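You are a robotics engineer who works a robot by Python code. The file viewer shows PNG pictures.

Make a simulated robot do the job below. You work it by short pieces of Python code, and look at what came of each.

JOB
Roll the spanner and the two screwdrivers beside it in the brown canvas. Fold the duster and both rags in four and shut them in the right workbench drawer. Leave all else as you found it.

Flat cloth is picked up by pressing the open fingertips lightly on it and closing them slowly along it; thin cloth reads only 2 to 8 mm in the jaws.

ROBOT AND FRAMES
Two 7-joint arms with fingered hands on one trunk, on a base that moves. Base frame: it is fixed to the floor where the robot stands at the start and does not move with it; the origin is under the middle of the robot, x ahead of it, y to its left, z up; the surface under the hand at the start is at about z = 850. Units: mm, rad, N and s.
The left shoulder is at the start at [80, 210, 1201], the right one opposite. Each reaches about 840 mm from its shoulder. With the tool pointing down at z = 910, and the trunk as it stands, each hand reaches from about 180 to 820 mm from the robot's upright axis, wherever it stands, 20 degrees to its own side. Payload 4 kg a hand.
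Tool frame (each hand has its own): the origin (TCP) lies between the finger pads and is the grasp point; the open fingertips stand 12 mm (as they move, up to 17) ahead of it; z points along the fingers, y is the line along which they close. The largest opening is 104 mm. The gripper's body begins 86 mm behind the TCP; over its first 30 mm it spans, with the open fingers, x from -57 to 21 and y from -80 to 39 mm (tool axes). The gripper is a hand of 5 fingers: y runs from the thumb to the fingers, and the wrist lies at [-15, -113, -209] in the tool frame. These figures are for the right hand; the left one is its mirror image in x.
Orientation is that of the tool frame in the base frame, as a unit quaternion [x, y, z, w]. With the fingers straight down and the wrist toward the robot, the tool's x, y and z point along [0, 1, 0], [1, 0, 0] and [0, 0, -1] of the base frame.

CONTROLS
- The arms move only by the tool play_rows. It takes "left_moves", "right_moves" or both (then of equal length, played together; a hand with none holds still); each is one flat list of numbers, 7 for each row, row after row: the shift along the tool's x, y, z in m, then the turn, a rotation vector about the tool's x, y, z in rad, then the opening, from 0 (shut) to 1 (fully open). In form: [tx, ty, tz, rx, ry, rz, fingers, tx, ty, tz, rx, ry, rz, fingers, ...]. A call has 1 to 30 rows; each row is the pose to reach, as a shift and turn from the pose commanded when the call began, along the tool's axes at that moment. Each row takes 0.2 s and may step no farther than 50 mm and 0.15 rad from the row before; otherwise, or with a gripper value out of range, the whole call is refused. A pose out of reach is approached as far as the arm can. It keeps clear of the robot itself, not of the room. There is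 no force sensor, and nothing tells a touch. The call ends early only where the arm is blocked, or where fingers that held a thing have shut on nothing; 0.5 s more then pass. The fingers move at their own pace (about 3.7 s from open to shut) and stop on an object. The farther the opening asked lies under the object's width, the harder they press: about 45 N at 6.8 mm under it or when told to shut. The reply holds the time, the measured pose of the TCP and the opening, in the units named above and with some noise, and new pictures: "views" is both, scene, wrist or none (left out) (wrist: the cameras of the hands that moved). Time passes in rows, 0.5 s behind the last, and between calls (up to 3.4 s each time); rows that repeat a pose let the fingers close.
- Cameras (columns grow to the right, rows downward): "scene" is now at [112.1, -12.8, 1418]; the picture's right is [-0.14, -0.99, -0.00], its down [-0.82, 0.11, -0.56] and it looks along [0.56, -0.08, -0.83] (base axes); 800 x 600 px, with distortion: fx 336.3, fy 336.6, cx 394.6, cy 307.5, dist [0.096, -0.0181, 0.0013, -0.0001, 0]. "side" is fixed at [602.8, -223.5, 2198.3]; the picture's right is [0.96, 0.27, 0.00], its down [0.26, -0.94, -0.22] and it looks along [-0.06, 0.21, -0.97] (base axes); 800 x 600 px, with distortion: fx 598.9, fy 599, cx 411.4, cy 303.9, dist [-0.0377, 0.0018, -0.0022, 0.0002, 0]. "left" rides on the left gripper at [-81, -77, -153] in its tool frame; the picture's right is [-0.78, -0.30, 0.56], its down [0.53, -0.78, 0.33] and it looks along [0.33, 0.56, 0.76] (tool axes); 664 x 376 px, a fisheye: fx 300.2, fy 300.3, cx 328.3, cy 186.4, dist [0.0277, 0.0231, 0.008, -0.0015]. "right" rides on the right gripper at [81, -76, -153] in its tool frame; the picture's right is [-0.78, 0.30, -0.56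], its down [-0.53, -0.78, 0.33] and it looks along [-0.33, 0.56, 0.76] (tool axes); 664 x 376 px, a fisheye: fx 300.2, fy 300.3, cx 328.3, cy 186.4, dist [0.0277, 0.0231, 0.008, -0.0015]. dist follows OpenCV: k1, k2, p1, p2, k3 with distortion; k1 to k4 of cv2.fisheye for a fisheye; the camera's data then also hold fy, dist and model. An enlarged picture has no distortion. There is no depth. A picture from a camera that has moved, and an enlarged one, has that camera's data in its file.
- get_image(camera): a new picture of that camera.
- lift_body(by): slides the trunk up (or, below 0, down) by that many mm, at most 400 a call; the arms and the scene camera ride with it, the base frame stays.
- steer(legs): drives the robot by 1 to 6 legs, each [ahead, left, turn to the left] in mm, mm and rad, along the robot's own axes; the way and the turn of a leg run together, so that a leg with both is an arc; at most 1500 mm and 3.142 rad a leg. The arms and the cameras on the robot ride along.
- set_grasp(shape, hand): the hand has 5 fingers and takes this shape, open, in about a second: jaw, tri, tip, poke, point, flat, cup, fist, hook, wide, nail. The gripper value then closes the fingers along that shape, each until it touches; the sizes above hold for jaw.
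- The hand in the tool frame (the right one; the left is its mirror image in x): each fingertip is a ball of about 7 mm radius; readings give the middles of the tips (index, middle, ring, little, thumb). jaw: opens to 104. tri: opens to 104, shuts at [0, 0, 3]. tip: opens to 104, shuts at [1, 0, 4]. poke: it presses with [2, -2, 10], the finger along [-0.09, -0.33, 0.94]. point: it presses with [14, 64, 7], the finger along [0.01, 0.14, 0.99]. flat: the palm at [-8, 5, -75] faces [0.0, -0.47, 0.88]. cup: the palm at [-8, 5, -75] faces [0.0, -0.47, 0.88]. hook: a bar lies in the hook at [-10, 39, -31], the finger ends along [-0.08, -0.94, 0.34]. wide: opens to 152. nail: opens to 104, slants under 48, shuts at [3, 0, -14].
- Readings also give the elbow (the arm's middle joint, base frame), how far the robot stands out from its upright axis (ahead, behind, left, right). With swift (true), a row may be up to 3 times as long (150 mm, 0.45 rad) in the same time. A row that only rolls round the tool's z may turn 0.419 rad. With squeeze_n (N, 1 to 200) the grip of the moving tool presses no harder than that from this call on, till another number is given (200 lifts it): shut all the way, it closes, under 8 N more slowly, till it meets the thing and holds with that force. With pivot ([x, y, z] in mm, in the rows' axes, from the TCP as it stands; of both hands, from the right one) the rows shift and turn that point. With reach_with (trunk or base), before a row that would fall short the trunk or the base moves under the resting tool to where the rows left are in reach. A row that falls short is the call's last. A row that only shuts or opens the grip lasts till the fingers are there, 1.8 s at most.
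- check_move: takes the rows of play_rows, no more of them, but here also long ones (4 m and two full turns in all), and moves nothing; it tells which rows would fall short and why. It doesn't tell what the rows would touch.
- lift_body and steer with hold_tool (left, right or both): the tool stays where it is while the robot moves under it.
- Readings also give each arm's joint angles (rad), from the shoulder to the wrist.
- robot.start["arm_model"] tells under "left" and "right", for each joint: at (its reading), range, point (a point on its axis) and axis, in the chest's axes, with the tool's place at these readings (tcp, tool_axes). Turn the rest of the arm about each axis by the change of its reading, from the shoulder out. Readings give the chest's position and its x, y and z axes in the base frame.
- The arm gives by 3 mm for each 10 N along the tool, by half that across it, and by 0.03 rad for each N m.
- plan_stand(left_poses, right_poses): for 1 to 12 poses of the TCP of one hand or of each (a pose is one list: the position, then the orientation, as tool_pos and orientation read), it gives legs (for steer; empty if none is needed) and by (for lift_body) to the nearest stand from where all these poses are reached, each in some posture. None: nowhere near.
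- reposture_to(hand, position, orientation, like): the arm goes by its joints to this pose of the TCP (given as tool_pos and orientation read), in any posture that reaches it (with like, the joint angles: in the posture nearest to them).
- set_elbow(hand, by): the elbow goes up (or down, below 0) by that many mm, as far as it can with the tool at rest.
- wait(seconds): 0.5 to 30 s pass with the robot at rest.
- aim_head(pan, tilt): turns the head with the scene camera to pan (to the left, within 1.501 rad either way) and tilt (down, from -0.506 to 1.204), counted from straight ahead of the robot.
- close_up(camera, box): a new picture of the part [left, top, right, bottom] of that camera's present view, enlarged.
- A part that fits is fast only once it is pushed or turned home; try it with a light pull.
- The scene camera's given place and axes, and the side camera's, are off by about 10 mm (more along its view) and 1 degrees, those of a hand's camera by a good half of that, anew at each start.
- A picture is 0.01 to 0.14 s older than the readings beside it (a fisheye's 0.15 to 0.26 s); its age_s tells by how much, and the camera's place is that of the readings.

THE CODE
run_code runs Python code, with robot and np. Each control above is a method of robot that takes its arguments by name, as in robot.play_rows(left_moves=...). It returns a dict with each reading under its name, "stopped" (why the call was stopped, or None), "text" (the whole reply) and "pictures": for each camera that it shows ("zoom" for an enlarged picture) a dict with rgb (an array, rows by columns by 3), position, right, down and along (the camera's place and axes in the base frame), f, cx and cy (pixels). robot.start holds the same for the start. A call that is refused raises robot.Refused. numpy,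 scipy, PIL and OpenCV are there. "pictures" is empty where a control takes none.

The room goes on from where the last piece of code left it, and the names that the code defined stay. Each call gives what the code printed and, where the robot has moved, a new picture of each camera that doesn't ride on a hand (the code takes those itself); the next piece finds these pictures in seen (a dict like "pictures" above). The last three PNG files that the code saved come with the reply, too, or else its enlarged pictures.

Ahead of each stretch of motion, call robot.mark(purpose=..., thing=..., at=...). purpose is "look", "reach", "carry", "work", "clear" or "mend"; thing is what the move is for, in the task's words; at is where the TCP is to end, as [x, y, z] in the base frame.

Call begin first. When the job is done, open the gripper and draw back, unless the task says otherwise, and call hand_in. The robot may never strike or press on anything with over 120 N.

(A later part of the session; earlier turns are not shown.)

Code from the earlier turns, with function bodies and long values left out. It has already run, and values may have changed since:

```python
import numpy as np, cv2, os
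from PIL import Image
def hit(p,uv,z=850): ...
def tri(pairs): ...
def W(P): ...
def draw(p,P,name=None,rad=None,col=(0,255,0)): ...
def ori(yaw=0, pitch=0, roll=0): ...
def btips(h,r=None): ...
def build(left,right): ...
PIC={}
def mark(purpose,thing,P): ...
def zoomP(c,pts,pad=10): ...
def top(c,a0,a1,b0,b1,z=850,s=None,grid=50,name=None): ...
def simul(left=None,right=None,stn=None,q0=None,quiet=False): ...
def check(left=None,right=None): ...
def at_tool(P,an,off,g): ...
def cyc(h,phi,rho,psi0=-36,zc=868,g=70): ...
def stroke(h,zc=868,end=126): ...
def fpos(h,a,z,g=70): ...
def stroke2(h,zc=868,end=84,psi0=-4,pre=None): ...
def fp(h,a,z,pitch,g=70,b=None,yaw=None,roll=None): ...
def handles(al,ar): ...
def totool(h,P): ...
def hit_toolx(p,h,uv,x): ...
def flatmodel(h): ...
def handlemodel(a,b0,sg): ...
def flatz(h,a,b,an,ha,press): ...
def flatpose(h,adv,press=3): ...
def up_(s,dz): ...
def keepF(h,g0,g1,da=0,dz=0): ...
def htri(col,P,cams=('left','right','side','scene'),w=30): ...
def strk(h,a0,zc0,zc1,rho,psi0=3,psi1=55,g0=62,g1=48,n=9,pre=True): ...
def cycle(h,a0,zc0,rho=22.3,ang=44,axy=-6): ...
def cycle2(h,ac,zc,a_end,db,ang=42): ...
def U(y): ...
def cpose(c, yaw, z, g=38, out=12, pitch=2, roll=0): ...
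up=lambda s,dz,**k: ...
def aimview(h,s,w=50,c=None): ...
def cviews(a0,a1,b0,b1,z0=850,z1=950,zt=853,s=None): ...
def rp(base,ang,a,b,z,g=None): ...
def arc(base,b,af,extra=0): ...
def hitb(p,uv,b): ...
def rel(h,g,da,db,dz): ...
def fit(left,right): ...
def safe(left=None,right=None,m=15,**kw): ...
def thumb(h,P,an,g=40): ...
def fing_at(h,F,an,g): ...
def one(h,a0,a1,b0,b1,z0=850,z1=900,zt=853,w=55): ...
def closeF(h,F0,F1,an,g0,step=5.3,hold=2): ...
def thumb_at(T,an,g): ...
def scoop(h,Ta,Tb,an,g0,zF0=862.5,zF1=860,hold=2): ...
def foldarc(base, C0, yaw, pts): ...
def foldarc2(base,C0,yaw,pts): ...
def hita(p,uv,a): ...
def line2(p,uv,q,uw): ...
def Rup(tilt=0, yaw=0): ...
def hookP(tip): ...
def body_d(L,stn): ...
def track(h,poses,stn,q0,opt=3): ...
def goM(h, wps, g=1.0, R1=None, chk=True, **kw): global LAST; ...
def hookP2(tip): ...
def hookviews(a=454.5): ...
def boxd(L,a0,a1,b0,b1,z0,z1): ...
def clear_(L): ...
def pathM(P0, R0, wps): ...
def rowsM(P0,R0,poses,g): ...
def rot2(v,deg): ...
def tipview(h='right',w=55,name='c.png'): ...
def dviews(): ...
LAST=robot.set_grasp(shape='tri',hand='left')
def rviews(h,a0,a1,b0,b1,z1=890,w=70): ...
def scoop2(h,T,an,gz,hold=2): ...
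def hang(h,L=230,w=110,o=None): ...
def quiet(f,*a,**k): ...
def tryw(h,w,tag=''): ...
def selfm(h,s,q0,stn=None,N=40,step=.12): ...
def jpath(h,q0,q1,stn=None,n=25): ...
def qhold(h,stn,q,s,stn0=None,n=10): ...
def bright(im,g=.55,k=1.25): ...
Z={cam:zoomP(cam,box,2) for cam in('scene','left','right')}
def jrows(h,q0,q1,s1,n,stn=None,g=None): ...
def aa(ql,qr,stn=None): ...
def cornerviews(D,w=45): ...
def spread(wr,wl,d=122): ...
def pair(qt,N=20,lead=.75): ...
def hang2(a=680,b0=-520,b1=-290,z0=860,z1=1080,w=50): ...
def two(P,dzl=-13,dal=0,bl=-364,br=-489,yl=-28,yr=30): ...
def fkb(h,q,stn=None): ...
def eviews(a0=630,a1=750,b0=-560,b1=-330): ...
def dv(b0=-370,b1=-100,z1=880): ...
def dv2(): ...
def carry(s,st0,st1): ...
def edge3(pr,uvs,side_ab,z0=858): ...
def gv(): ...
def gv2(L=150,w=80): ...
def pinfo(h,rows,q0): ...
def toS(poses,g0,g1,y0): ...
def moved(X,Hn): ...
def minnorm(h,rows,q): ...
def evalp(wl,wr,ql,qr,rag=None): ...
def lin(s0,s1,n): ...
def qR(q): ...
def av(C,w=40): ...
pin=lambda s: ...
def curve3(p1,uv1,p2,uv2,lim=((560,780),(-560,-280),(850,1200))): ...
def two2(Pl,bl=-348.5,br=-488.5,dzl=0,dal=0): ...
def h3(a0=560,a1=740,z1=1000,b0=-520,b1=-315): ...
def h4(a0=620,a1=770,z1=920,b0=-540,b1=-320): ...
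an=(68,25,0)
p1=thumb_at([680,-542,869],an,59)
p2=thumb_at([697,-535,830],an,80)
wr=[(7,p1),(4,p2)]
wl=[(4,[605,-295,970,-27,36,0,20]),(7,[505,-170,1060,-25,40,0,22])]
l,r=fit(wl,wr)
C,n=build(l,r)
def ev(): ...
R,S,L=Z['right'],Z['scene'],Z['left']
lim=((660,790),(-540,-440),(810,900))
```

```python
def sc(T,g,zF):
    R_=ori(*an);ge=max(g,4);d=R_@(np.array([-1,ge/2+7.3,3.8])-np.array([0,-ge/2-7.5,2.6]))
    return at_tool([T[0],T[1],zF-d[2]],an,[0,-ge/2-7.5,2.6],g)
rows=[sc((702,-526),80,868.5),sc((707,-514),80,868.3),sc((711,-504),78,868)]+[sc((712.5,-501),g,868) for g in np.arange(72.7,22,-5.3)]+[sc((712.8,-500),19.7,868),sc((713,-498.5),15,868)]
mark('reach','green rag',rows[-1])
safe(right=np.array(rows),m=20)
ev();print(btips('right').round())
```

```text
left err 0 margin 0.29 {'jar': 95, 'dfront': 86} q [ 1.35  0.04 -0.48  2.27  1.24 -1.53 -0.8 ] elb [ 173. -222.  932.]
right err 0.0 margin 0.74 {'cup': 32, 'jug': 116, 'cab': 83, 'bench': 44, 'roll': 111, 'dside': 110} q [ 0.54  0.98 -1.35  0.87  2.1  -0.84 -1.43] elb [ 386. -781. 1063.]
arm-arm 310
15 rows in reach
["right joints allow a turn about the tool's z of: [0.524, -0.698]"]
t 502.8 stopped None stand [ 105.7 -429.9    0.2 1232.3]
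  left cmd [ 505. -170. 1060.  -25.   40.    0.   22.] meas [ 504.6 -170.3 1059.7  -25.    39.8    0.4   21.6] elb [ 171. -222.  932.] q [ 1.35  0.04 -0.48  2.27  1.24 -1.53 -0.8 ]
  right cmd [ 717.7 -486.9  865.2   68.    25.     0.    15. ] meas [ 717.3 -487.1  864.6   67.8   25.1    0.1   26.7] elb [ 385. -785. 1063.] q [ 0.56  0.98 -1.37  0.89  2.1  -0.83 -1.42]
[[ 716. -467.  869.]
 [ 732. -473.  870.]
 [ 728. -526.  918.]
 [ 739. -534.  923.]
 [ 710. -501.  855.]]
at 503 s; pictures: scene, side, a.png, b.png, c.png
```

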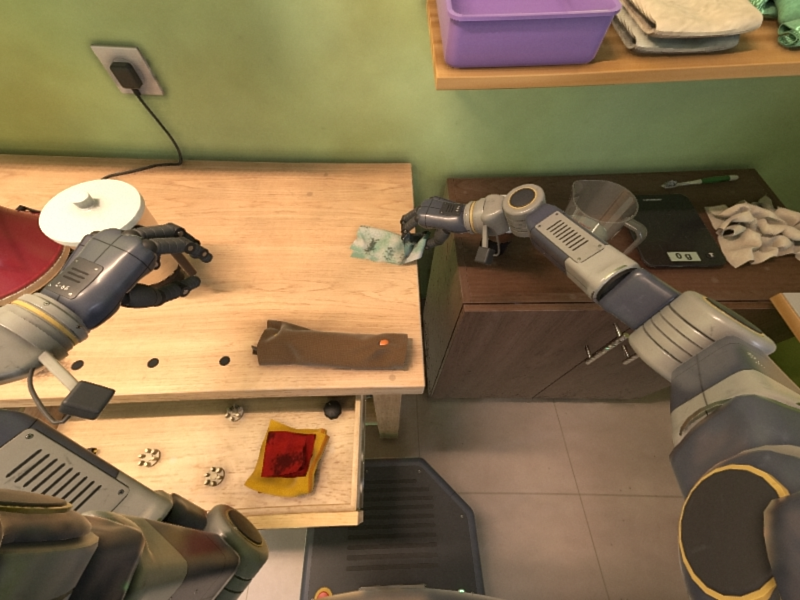

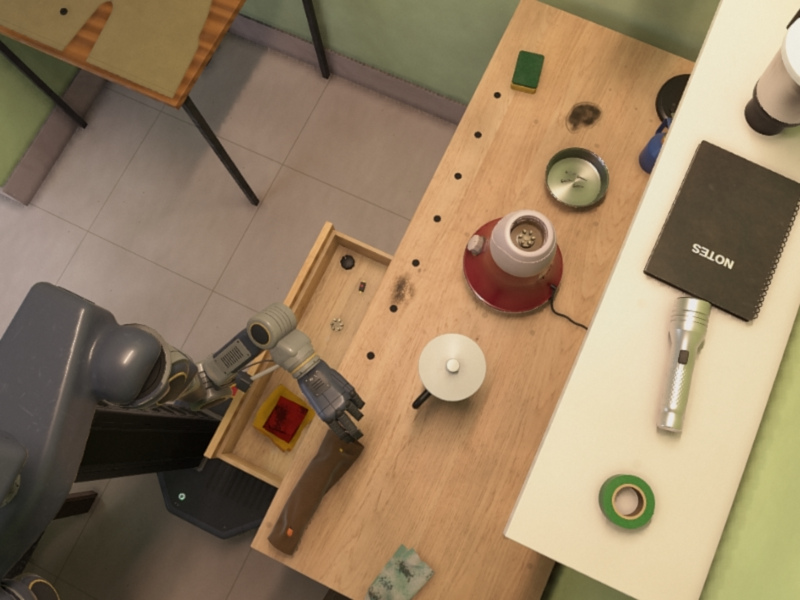

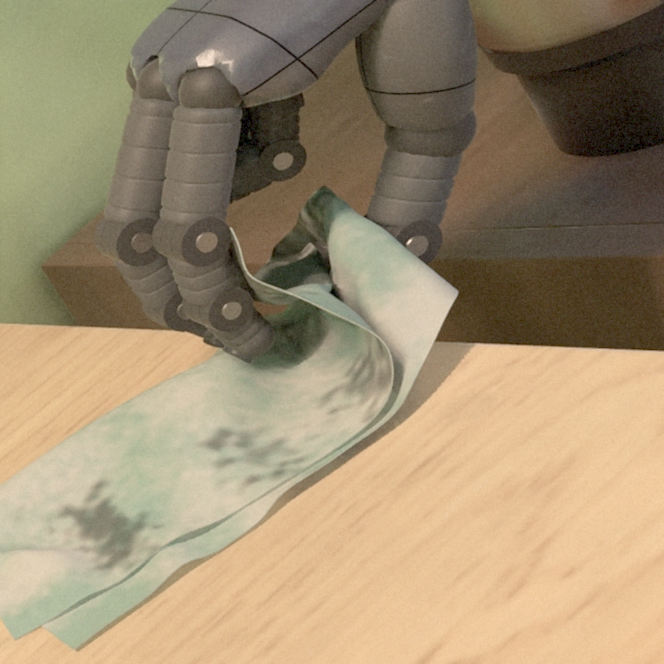

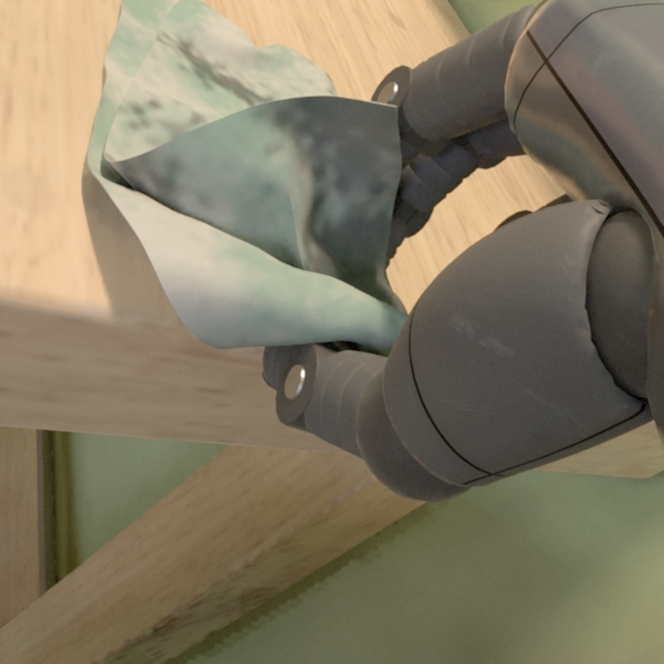

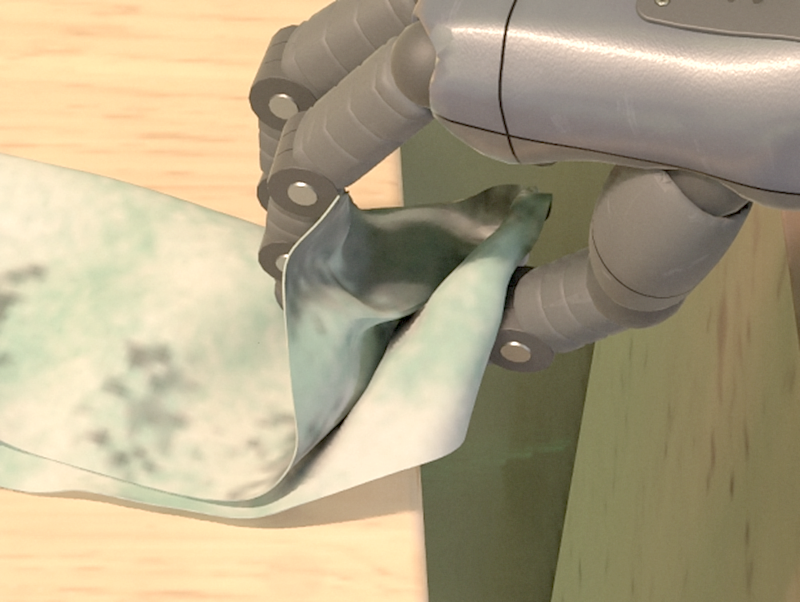

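```python
R,S,L=Z['right'],Z['scene'],Z['left']
print('D?',tri([(R,(205,343)),(S,(462,448)),(L,(457,292))]))
print('C',tri([(R,(397,105)),(S,(343,192)),(L,(231,228))]))
print('spine end',tri([(S,(533,190)),(L,(325,187))]))
print('bend',tri([(R,(92,165)),(S,(270,513))]))
print('B',hit(L,[(77,650)],851),'A',hit(L,[(15,638)],853))
print(LAST['right_fingertips'],LAST['right_grip_width'])
box=[[a,b,k] for a in(665,765) for b in(-530,-455) for k in(845,910)]
for cam,n in zip(('left','right'),'ab'):
    z=zoomP(cam,box,2);Z[cam+'2']=z;Image.fromarray(bright(z['rgb'],.55,1.2)).save(n+'.png')
PIC['sidez']=top('side',640,800,-500,-300,z=852,grid=20,name='c.png')
```

```text
D? (array([ 680.2, -502.7,  857.1]), [3.0, 2.2, 1.4])
C (array([ 704. , -472.3,  909.7]), [1.3, 1.7, 1.7])
spine end (array([ 720.9, -517.7,  888.9]), [1.9, 1.9])
bend (array([ 661.8, -458.8,  856.3]), [0.3, 0.3])
B [[ 684.2 -344.7  851. ]] A [[ 705.2 -340.3  853. ]]
[[8.3, 18.2, 3.3], [-8.6, 19.5, 3.6], [-24.8, -6.3, -61.8], [-37.7, -7.0, -68.1], [1.7, -18.0, 1.9]] 26.7
at 503 s; pictures: a.png, b.png, c.png
```

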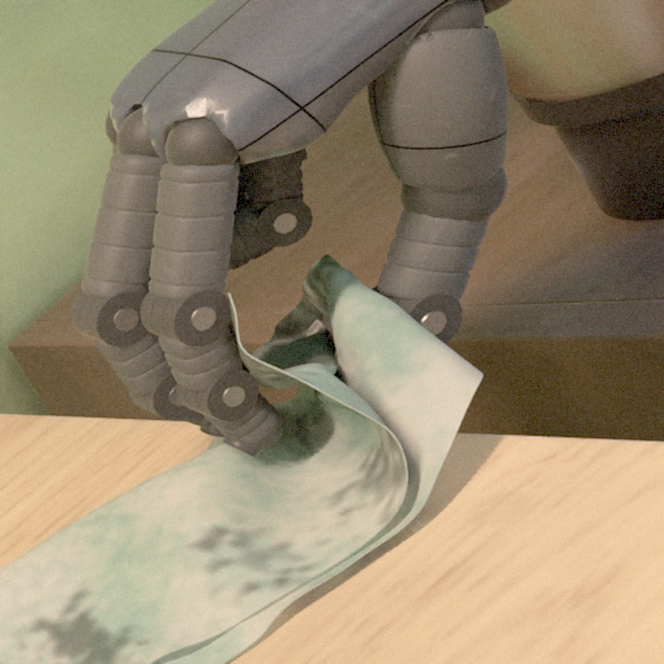

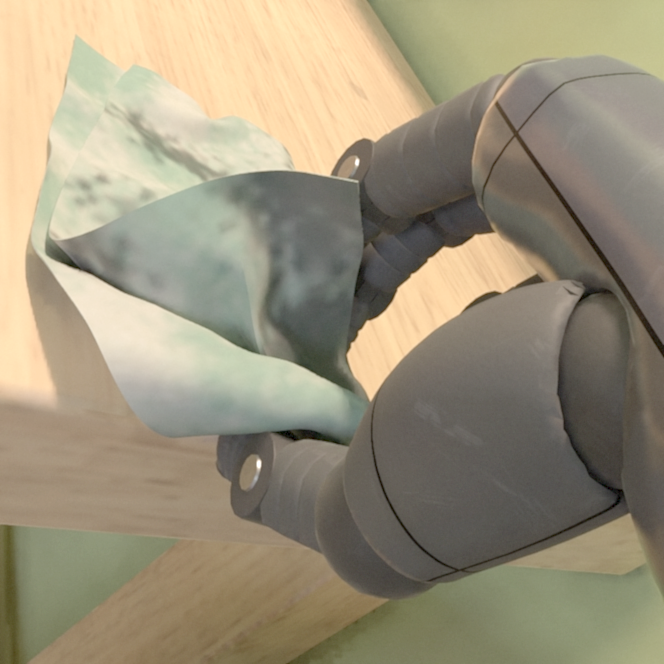

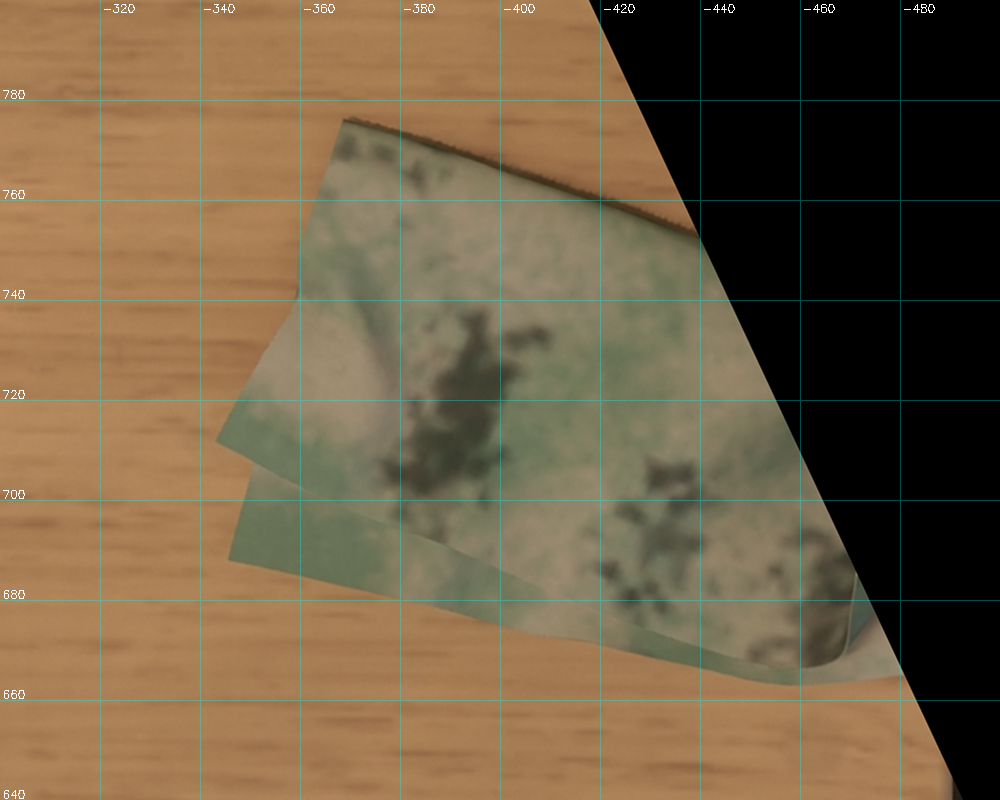

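```python
F0=btips('right')[[0,1]].mean(0);print(F0)
rows=[]
gs=np.arange(27,73,5.3)
for i,g in enumerate(gs):
    t=i/(len(gs)-1);a_=(68,25-3*t,0)
    rows.append(at_tool([F0[0]-3*t,F0[1]+3*t,F0[2]+(858.8-F0[2])*min(1,t*1.2)],a_,[0,g/2+7.3,3.8],g))
mark('mend','green rag',rows[-1])
safe(right=np.array(rows),m=15)
ev();print(btips('right').round(1))
```

```text
[ 724.38 -470.03  869.48]
left err 0 margin 0.29 {'jar': 95, 'dfront': 86} q [ 1.35  0.04 -0.48  2.27  1.24 -1.53 -0.8 ] elb [ 173. -221.  932.]
right err 0.0 margin 0.76 {'cup': 32, 'jug': 113, 'cab': 66, 'bench': 42} q [ 0.59  0.97 -1.41  0.89  2.07 -0.84 -1.42] elb [ 379. -791. 1062.]
arm-arm 310
9 rows in reach
["right joints allow a turn about the tool's z of: [0.524, -0.873]"]
t 505.5 stopped None stand [ 105.8 -430.     0.2 1232.4]
  left cmd [ 505. -170. 1060.  -25.   40.    0.   22.] meas [ 504.7 -170.3 1059.7  -25.    39.8    0.4   21.6] elb [ 171. -222.  932.] q [ 1.35  0.04 -0.48  2.27  1.24 -1.53 -0.8 ]
  right cmd [ 706.3 -504.5  846.6   68.    22.     0.    69.4] meas [ 706.4 -504.5  846.2   67.8   22.1    0.2   68.9] elb [ 378. -794. 1063.] q [ 0.6   0.98 -1.43  0.91  2.08 -0.82 -1.41]
[[ 714.3 -463.7  858.7]
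 [ 730.6 -469.4  858.8]
 [ 718.8 -539.7  894.2]
 [ 728.4 -547.2  900.4]
 [ 692.6 -540.4  826.6]]
at 506 s; pictures: scene, side, a.png, b.png, c.png
```

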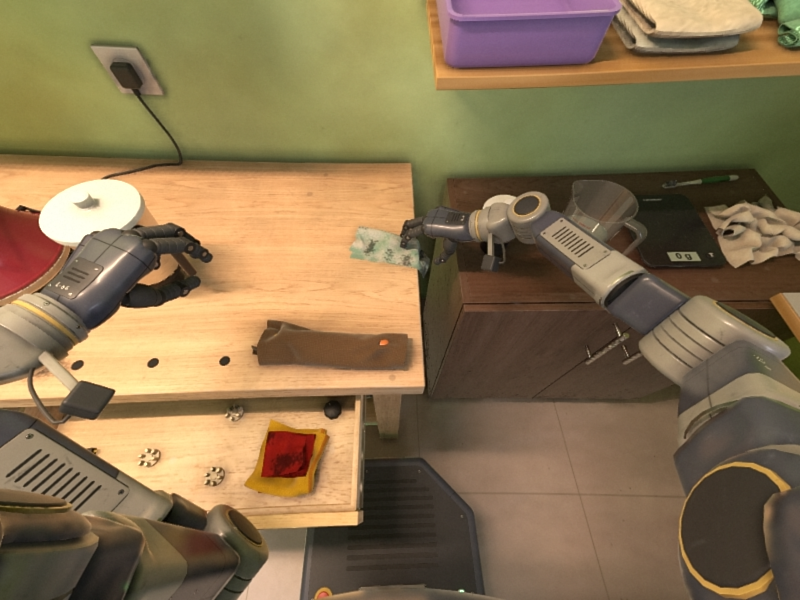

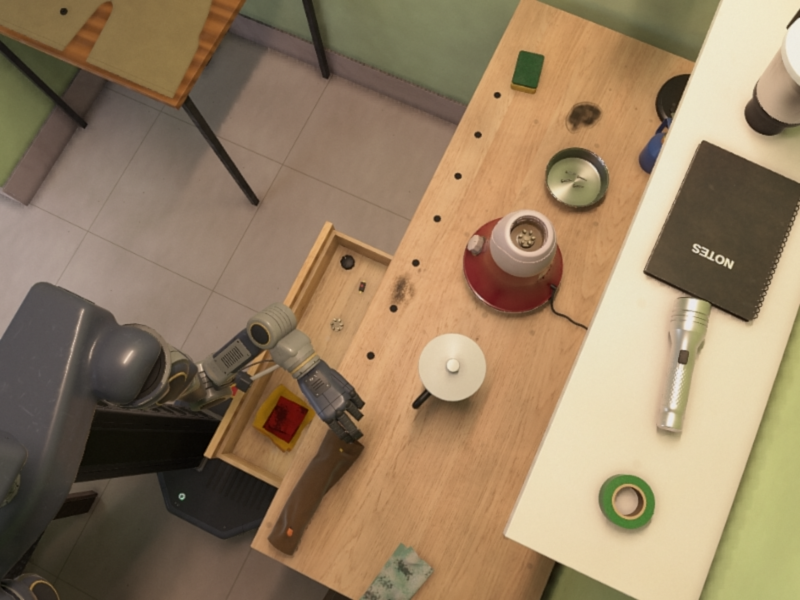

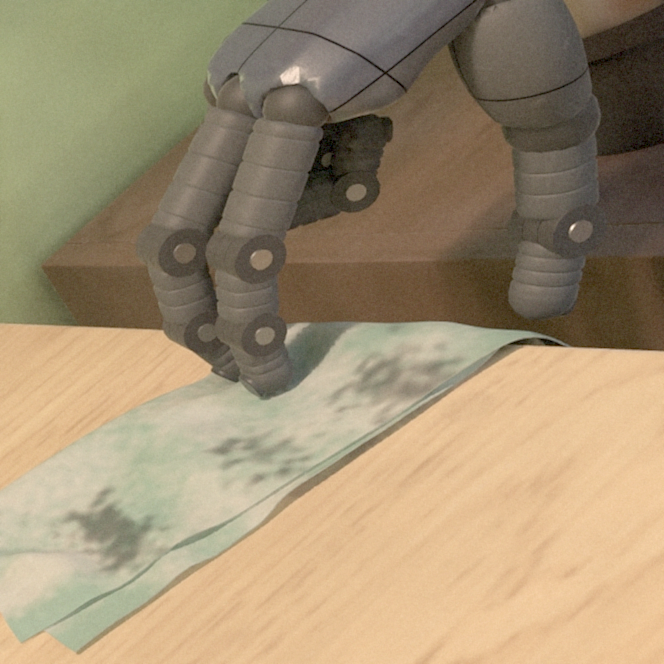

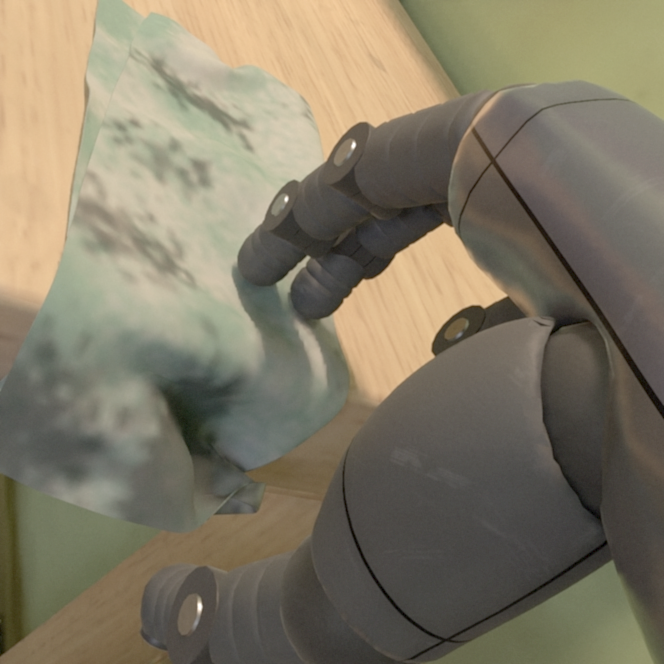

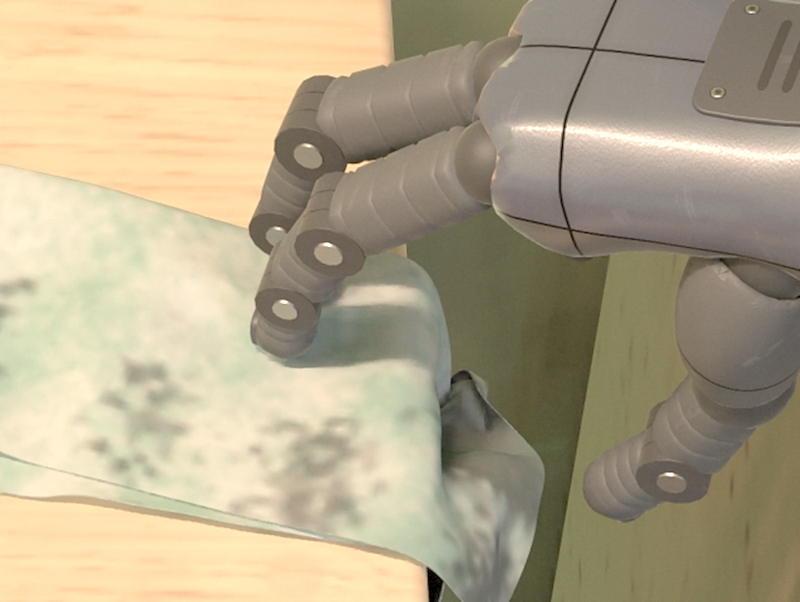

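```python
F0=btips('right')[[0,1]].mean(0);rows=[]
gs=np.linspace(69.4,98,7)[1:]
for i,g in enumerate(gs):
    t=(i+1)/len(gs)
    rows.append(at_tool([F0[0]+7*t,F0[1]+28*t,858.2],(68,22,0),[0,g/2+7.3,3.8],g))
safe(right=np.array(rows),m=15)
def ev(a0=640,a1=770):
    box=[[a,b,k] for a in(a0,a1) for b in(-545,-430) for k in(810,880)]
    for cam,n in zip(('left','right','scene'),'abc'):
        z=zoomP(cam,box,2);Z[cam]=z;Image.fromarray(bright(z['rgb'],.6,1.15)).save(n+'.png')
ev();print(btips('right').round(1))
```

```text
left err 0 margin 0.29 {'jar': 95, 'dfront': 86} q [ 1.35  0.04 -0.48  2.27  1.24 -1.53 -0.8 ] elb [ 173. -222.  932.]
right err 0.0 margin 0.77 {'cup': 32, 'jug': 114, 'cab': 68, 'bench': 33, 'roll': 115, 'dside': 112} q [ 0.54  0.97 -1.41  0.86  2.09 -0.81 -1.43] elb [ 386. -781. 1062.]
arm-arm 310
6 rows in reach
["right joints allow a turn about the tool's z of: [0.349, -0.698]"]
t 507.6 stopped None stand [ 105.6 -430.     0.2 1232.4]
  left cmd [ 505. -170. 1060.  -25.   40.    0.   22.] meas [ 504.5 -170.3 1059.7  -25.    39.8    0.4   21.6] elb [ 171. -222.  932.] q [ 1.35  0.04 -0.48  2.27  1.24 -1.53 -0.8 ]
  right cmd [ 709.4 -488.3  840.6   68.    22.     0.    98. ] meas [ 709.5 -488.4  840.4   67.8   22.2    0.1   96.7] elb [ 385. -783. 1060.] q [ 0.55  0.97 -1.41  0.88  2.08 -0.8  -1.41]
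[[ 720.8 -435.6  858.2]
 [ 737.4 -442.8  858.6]
 [ 721.7 -523.6  888.3]
 [ 731.3 -531.1  894.5]
 [ 690.3 -535.5  816.9]]
at 508 s; pictures: scene, side, a.png, b.png, c.png
```

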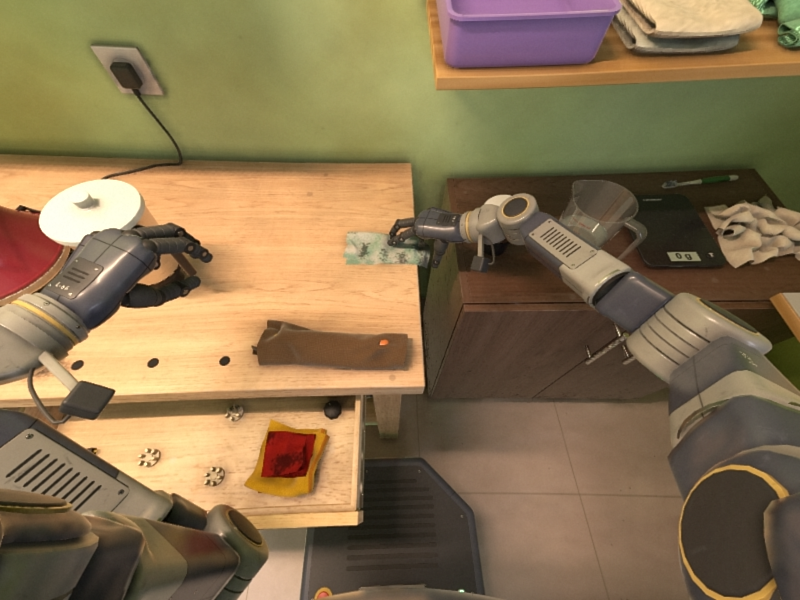

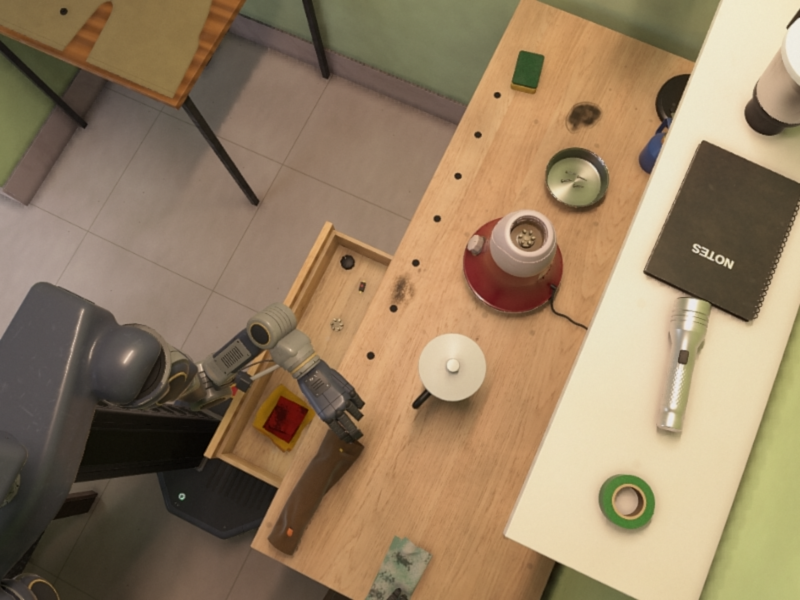

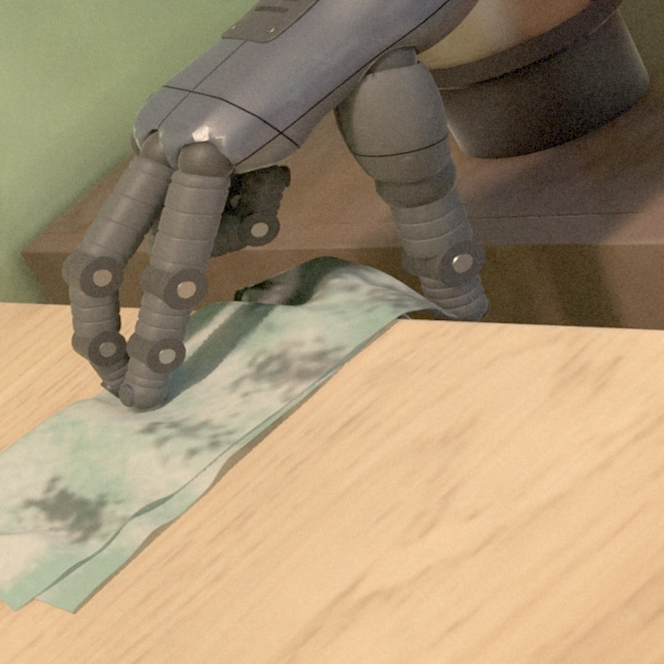

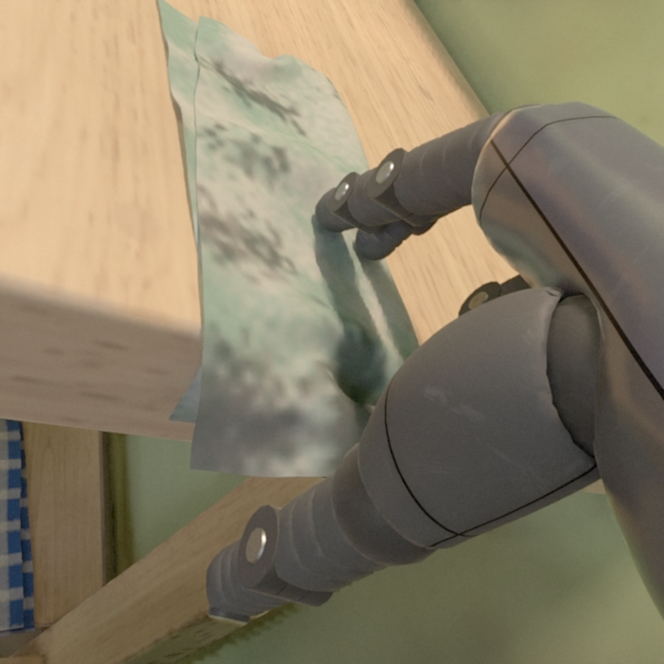

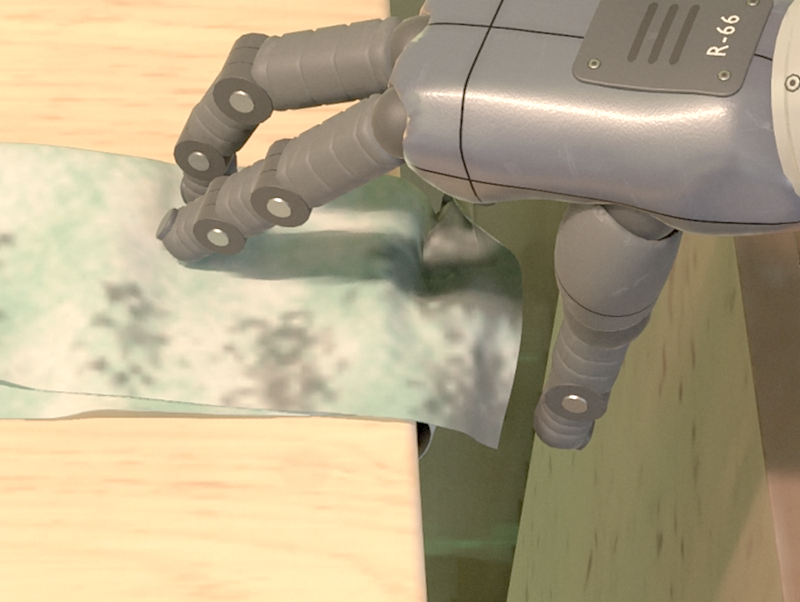

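```python
F0=btips('right')[[0,1]].mean(0);rows=[];n_=8
for i in range(n_):
    t=(i+1)/n_;u=.5*(3*t*t-2*t**3)+.5*t
    rows.append(at_tool([F0[0]-48*u,F0[1]+17*u,858.1],(68-5*u,22,0),[0,98/2+7.3,3.8],98))
print(np.round(rows[-1]),(np.array(rows[-1][:3])+ori(*rows[-1][3:6])@[0,-56.5,2.6]).round())
safe(right=np.array(rows),m=15)
ev(595,725);print(btips('right').round(1))
```

```text
[ 657. -470.  841.   63.   22.    0.   98.] [ 633. -516.  817.]
left err 0 margin 0.29 {'jar': 95, 'dfront': 87} q [ 1.35  0.04 -0.48  2.27  1.24 -1.53 -0.8 ] elb [ 173. -222.  932.]
right err 0.0 margin 0.79 {'cup': 40, 'cab': 78, 'bench': 33, 'roll': 78, 'dside': 98} q [ 0.74  0.93 -1.62  1.22  1.9  -0.56 -1.14] elb [ 350. -814. 1054.]
arm-arm 310
8 rows in reach
["right joints allow a turn about the tool's z of: [0.175, -2.094]"]
t 509.8 stopped None stand [ 105.5 -430.     0.2 1232.4]
  left cmd [ 505. -170. 1060.  -25.   40.    0.   22.] meas [ 504.6 -170.3 1059.7  -25.    39.8    0.4   21.6] elb [ 171. -222.  932.] q [ 1.35  0.04 -0.48  2.27  1.24 -1.52 -0.8 ]
  right cmd [ 656.7 -470.   840.5   63.    22.     0.    98. ] meas [ 657.  -470.   840.6   63.    22.1    0.3   96.9] elb [ 349. -817. 1055.] q [ 0.74  0.93 -1.62  1.23  1.9  -0.56 -1.13]
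[[ 672.6 -418.4  858.3]
 [ 688.6 -426.9  858.6]
 [ 666.5 -506.2  888.5]
 [ 675.5 -514.4  894.7]
 [ 634.  -515.5  817.2]]
at 510 s; pictures: scene, side, a.png, b.png, c.png
```

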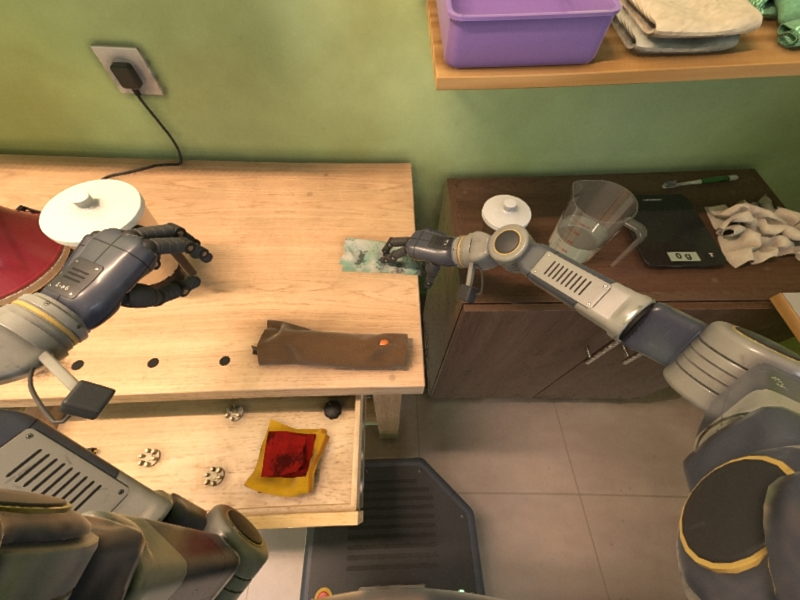

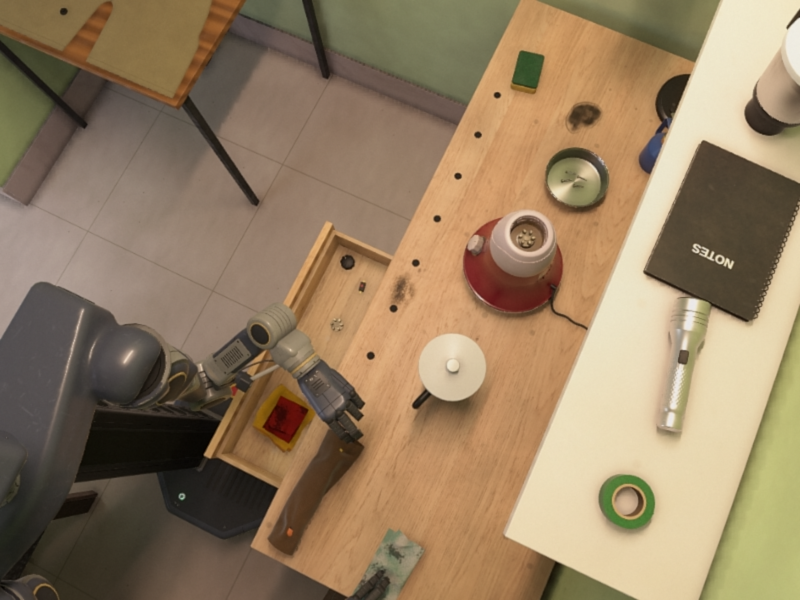

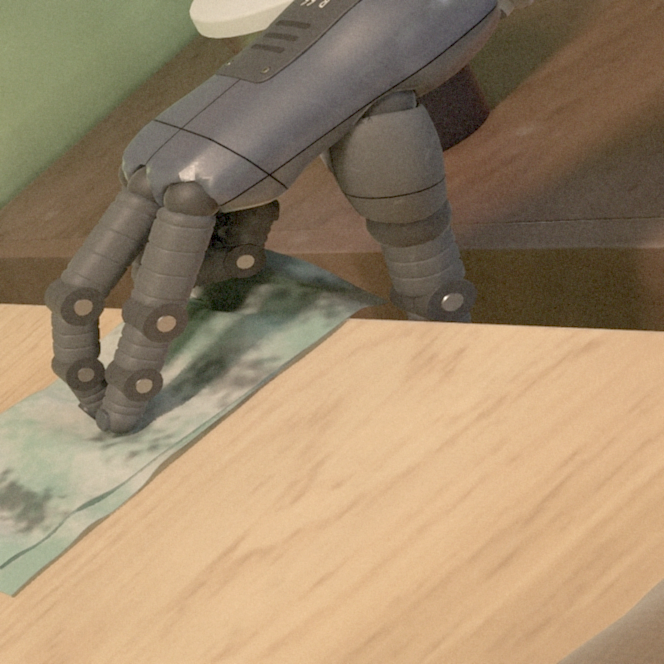

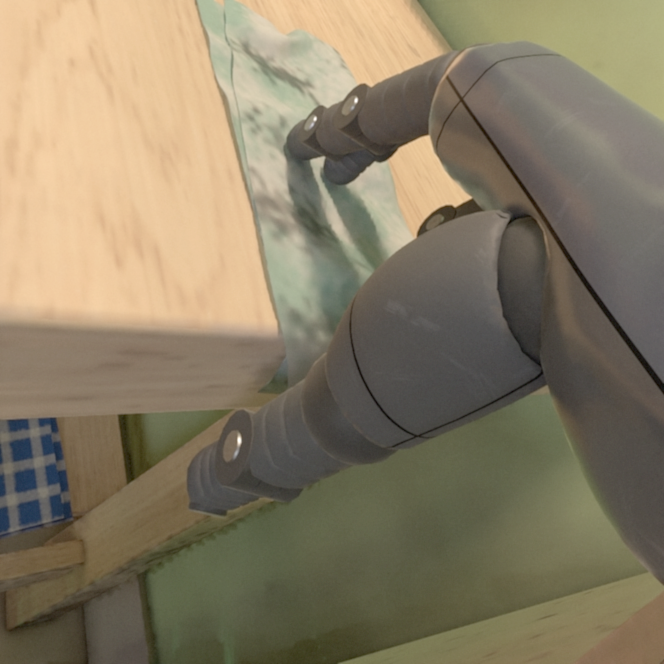

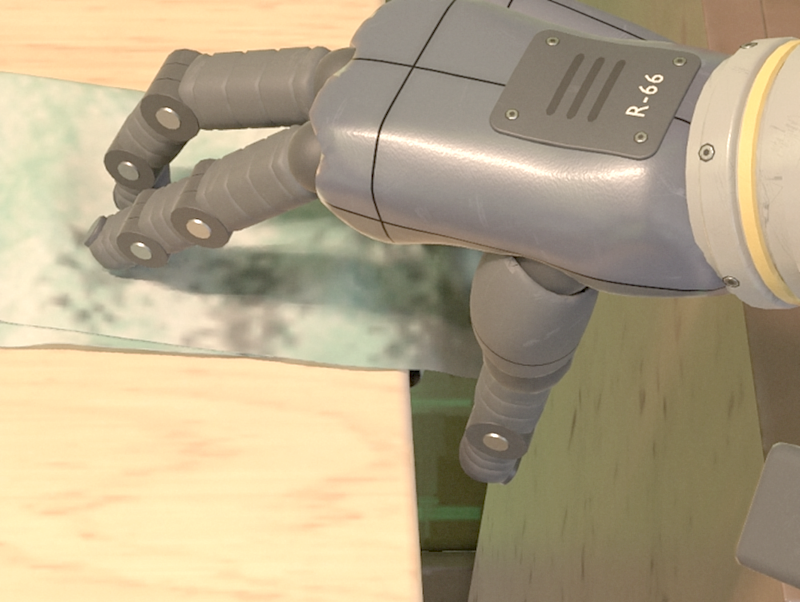

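```python
PIC['sidez']=top('side',610,770,-500,-300,z=852,grid=20,name='a.png')
z=zoomP('right',[[a,b,k] for a in(620,680) for b in(-520,-480) for k in(815,860)],2);Image.fromarray(bright(z['rgb'],.55,1.2)).save('b.png');Z['r2']=z
z=zoomP('scene',[[a,b,k] for a in(620,680) for b in(-525,-480) for k in(815,860)],2);Image.fromarray(bright(z['rgb'],.45,1.3)).save('c.png');Z['s2']=z
anl=(-32,0,0)
wl=[(6,[650,-320,935,-30,12,0,22]),(4,[690,-360,875,-32,0,0,22])]
anr=(66,36,0)
F0=btips('right')[[0,1]].mean(0)
wr=[(2,at_tool(F0+[0,-4,18],(63,24,0),[0,98/2+7.3,3.8],95)),(8,thumb_at([655,-548,838],anr,72))]
l,r=fit(wl,wr);simul(l,r);check(l,r)
```

```text
left err 0.0 margin 0.31 {'jar': 88, 'bench': 65, 'roll': 77, 'dfront': 86, 'dside': 90} q [ 0.36  0.73 -0.89  1.32  0.59 -1.15 -0.04] elb [ 356. -135. 1001.]
right err 0.0 margin 0.71 {'cup': 47, 'jug': 107, 'cab': 66, 'bench': 41, 'roll': 85, 'dside': 106} q [ 0.83  0.79 -1.37  1.07  2.15 -0.88 -1.61] elb [ 312. -806. 1019.]
arm-arm 99
11 rows in reach
at 510 s; pictures: scene, side, a.png, b.png, c.png
```

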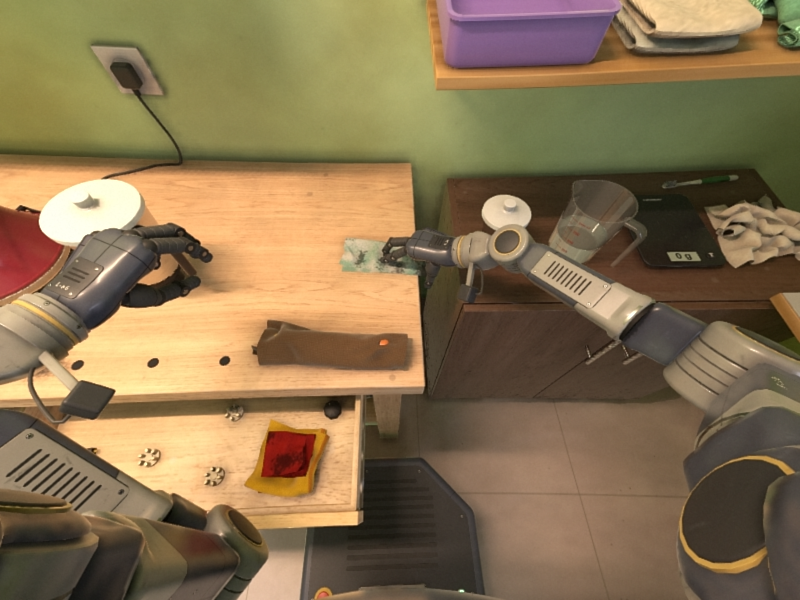

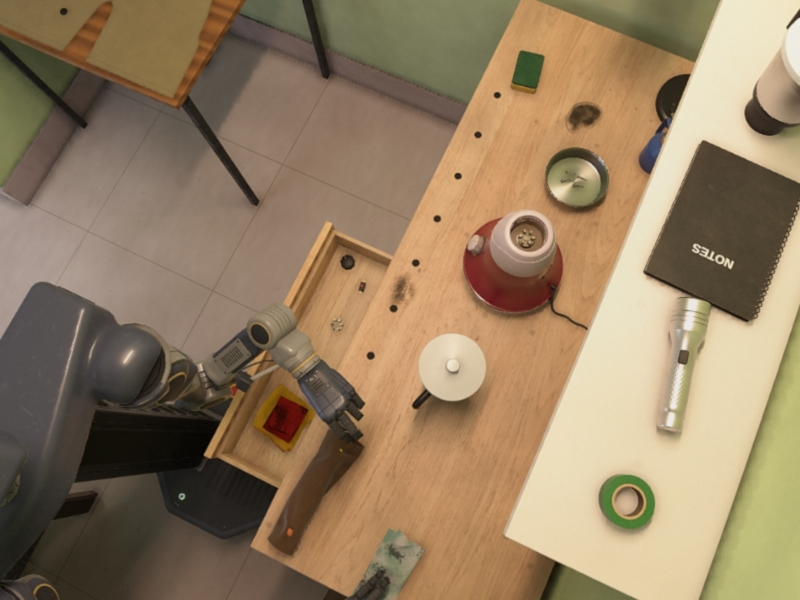

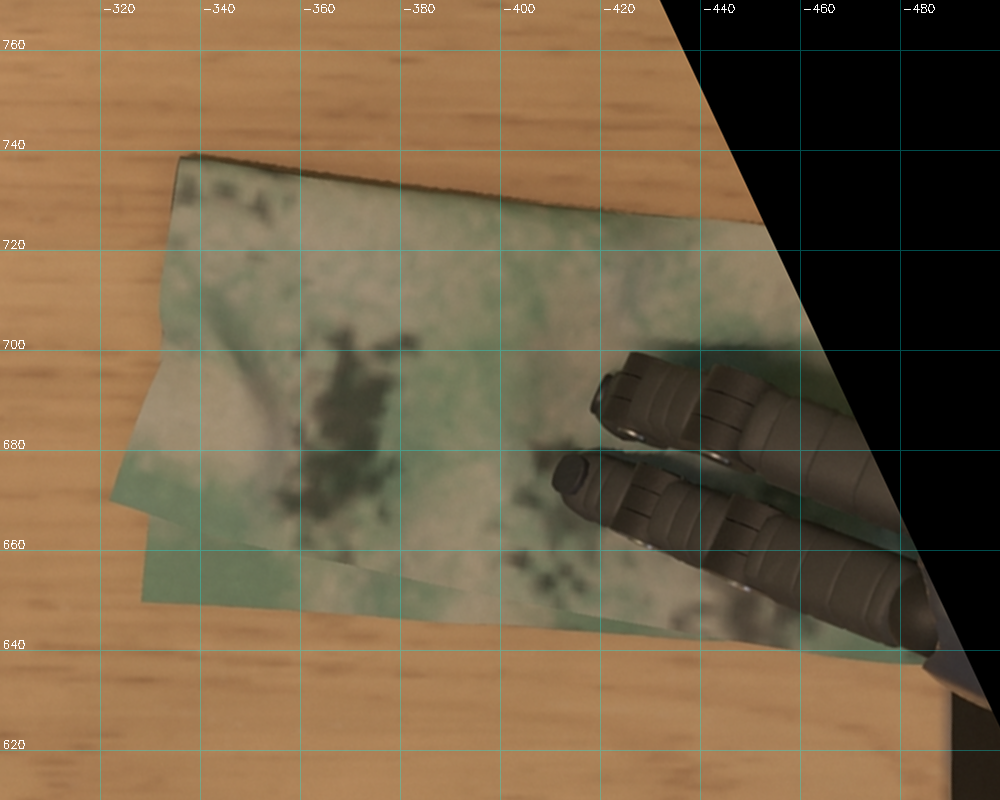

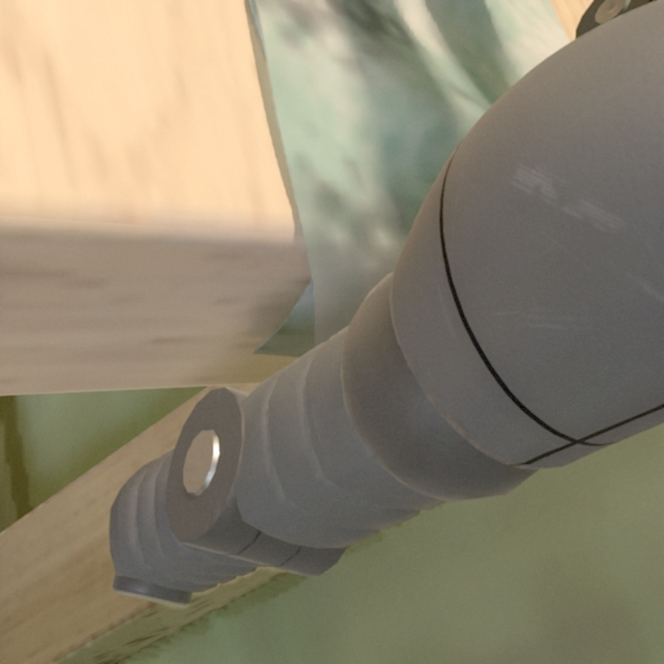

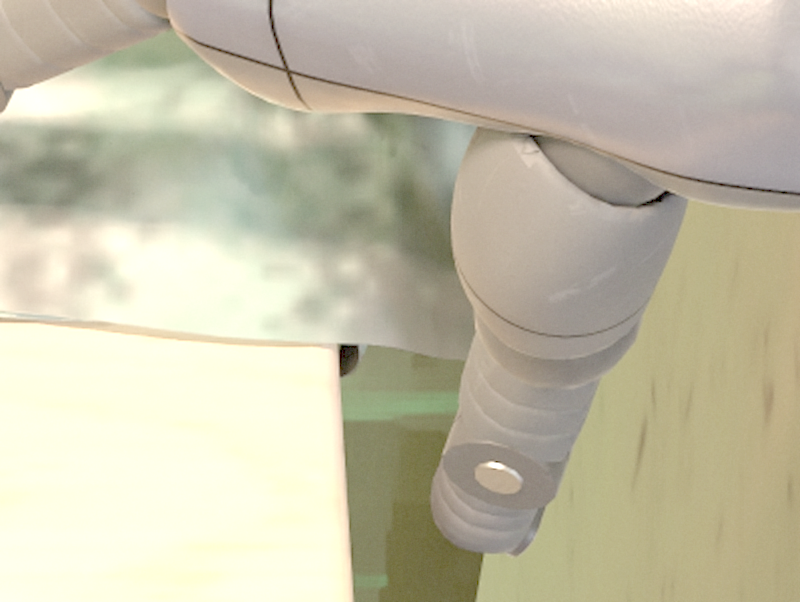

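```python
wl=[(7,[655,-322,930,-30,10,0,22]),(4,[692,-360,872,-32,0,0,22]),(2,[693,-361,861,-32,0,0,22])]
wr=[(2,at_tool(F0+[0,-4,18],(63,24,0),[0,98/2+7.3,3.8],95)),(9,thumb_at([652,-548,838],anr,72))]
mark('mend','green rag',wl[-1][1])
safe(wl,wr,m=15)
print(btips('left').round(1),btips('right').round(1))
def ev(a0=615,a1=735):
    box=[[a,b,k] for a in(a0,a1) for b in(-535,-440) for k in(815,880)]
    for cam,n in zip(('left','right','scene'),'abc'):
        z=zoomP(cam,box if cam!='left' else [[a,b,k] for a in(a0,a1) for b in(-520,-330) for k in(850,880)],2);Z[cam]=z;Image.fromarray(bright(z['rgb'],.6,1.15)).save(n+'.png')
ev()
```

```text
left err 0.0 margin 0.31 {'jar': 88, 'bench': 50, 'roll': 74, 'dfront': 86, 'dside': 76} q [ 0.36  0.72 -0.9   1.28  0.59 -1.11 -0.06] elb [ 354. -138.  999.]
right err 0.0 margin 0.71 {'cup': 50, 'jug': 109, 'cab': 66, 'bench': 41, 'roll': 85, 'dside': 106} q [ 0.84  0.78 -1.38  1.08  2.15 -0.87 -1.6 ] elb [ 309. -807. 1018.]
arm-arm 98
13 rows in reach
["left joints allow a turn about the tool's z of: [1.396, -2.269]", "right joints allow a turn about the tool's z of: [0.698, -1.745]"]
t 512.7 stopped None stand [ 106.1 -430.4    0.2 1232.8]
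  left cmd [ 693. -361.  861.  -32.    0.    0.   22.] meas [ 693.5 -361.2  862.5  -32.1    0.2   -0.2   21.9] elb [ 353. -135. 1001.] q [ 0.37  0.73 -0.91  1.29  0.6  -1.11 -0.05]
  right cmd [ 665.7 -517.2  865.7   66.    36.     0.    72. ] meas [ 665.5 -518.3  865.7   66.1   36.    -0.2   73.4] elb [ 306. -809. 1017.] q [ 0.86  0.78 -1.39  1.11  2.14 -0.87 -1.6 ]
[[ 704.  -379.   858.7]
 [ 713.5 -363.7  858.8]
 [ 701.2 -336.   917.6]
 [ 704.6 -326.2  924.1]
 [ 677.9 -350.4  860. ]] [[ 672.3 -480.   887.6]
 [ 688.7 -488.4  888.1]
 [ 672.1 -564.   906.4]
 [ 680.8 -572.6  911. ]
 [ 652.5 -548.6  837.3]]
at 513 s; pictures: scene, side, a.png, b.png, c.png
```

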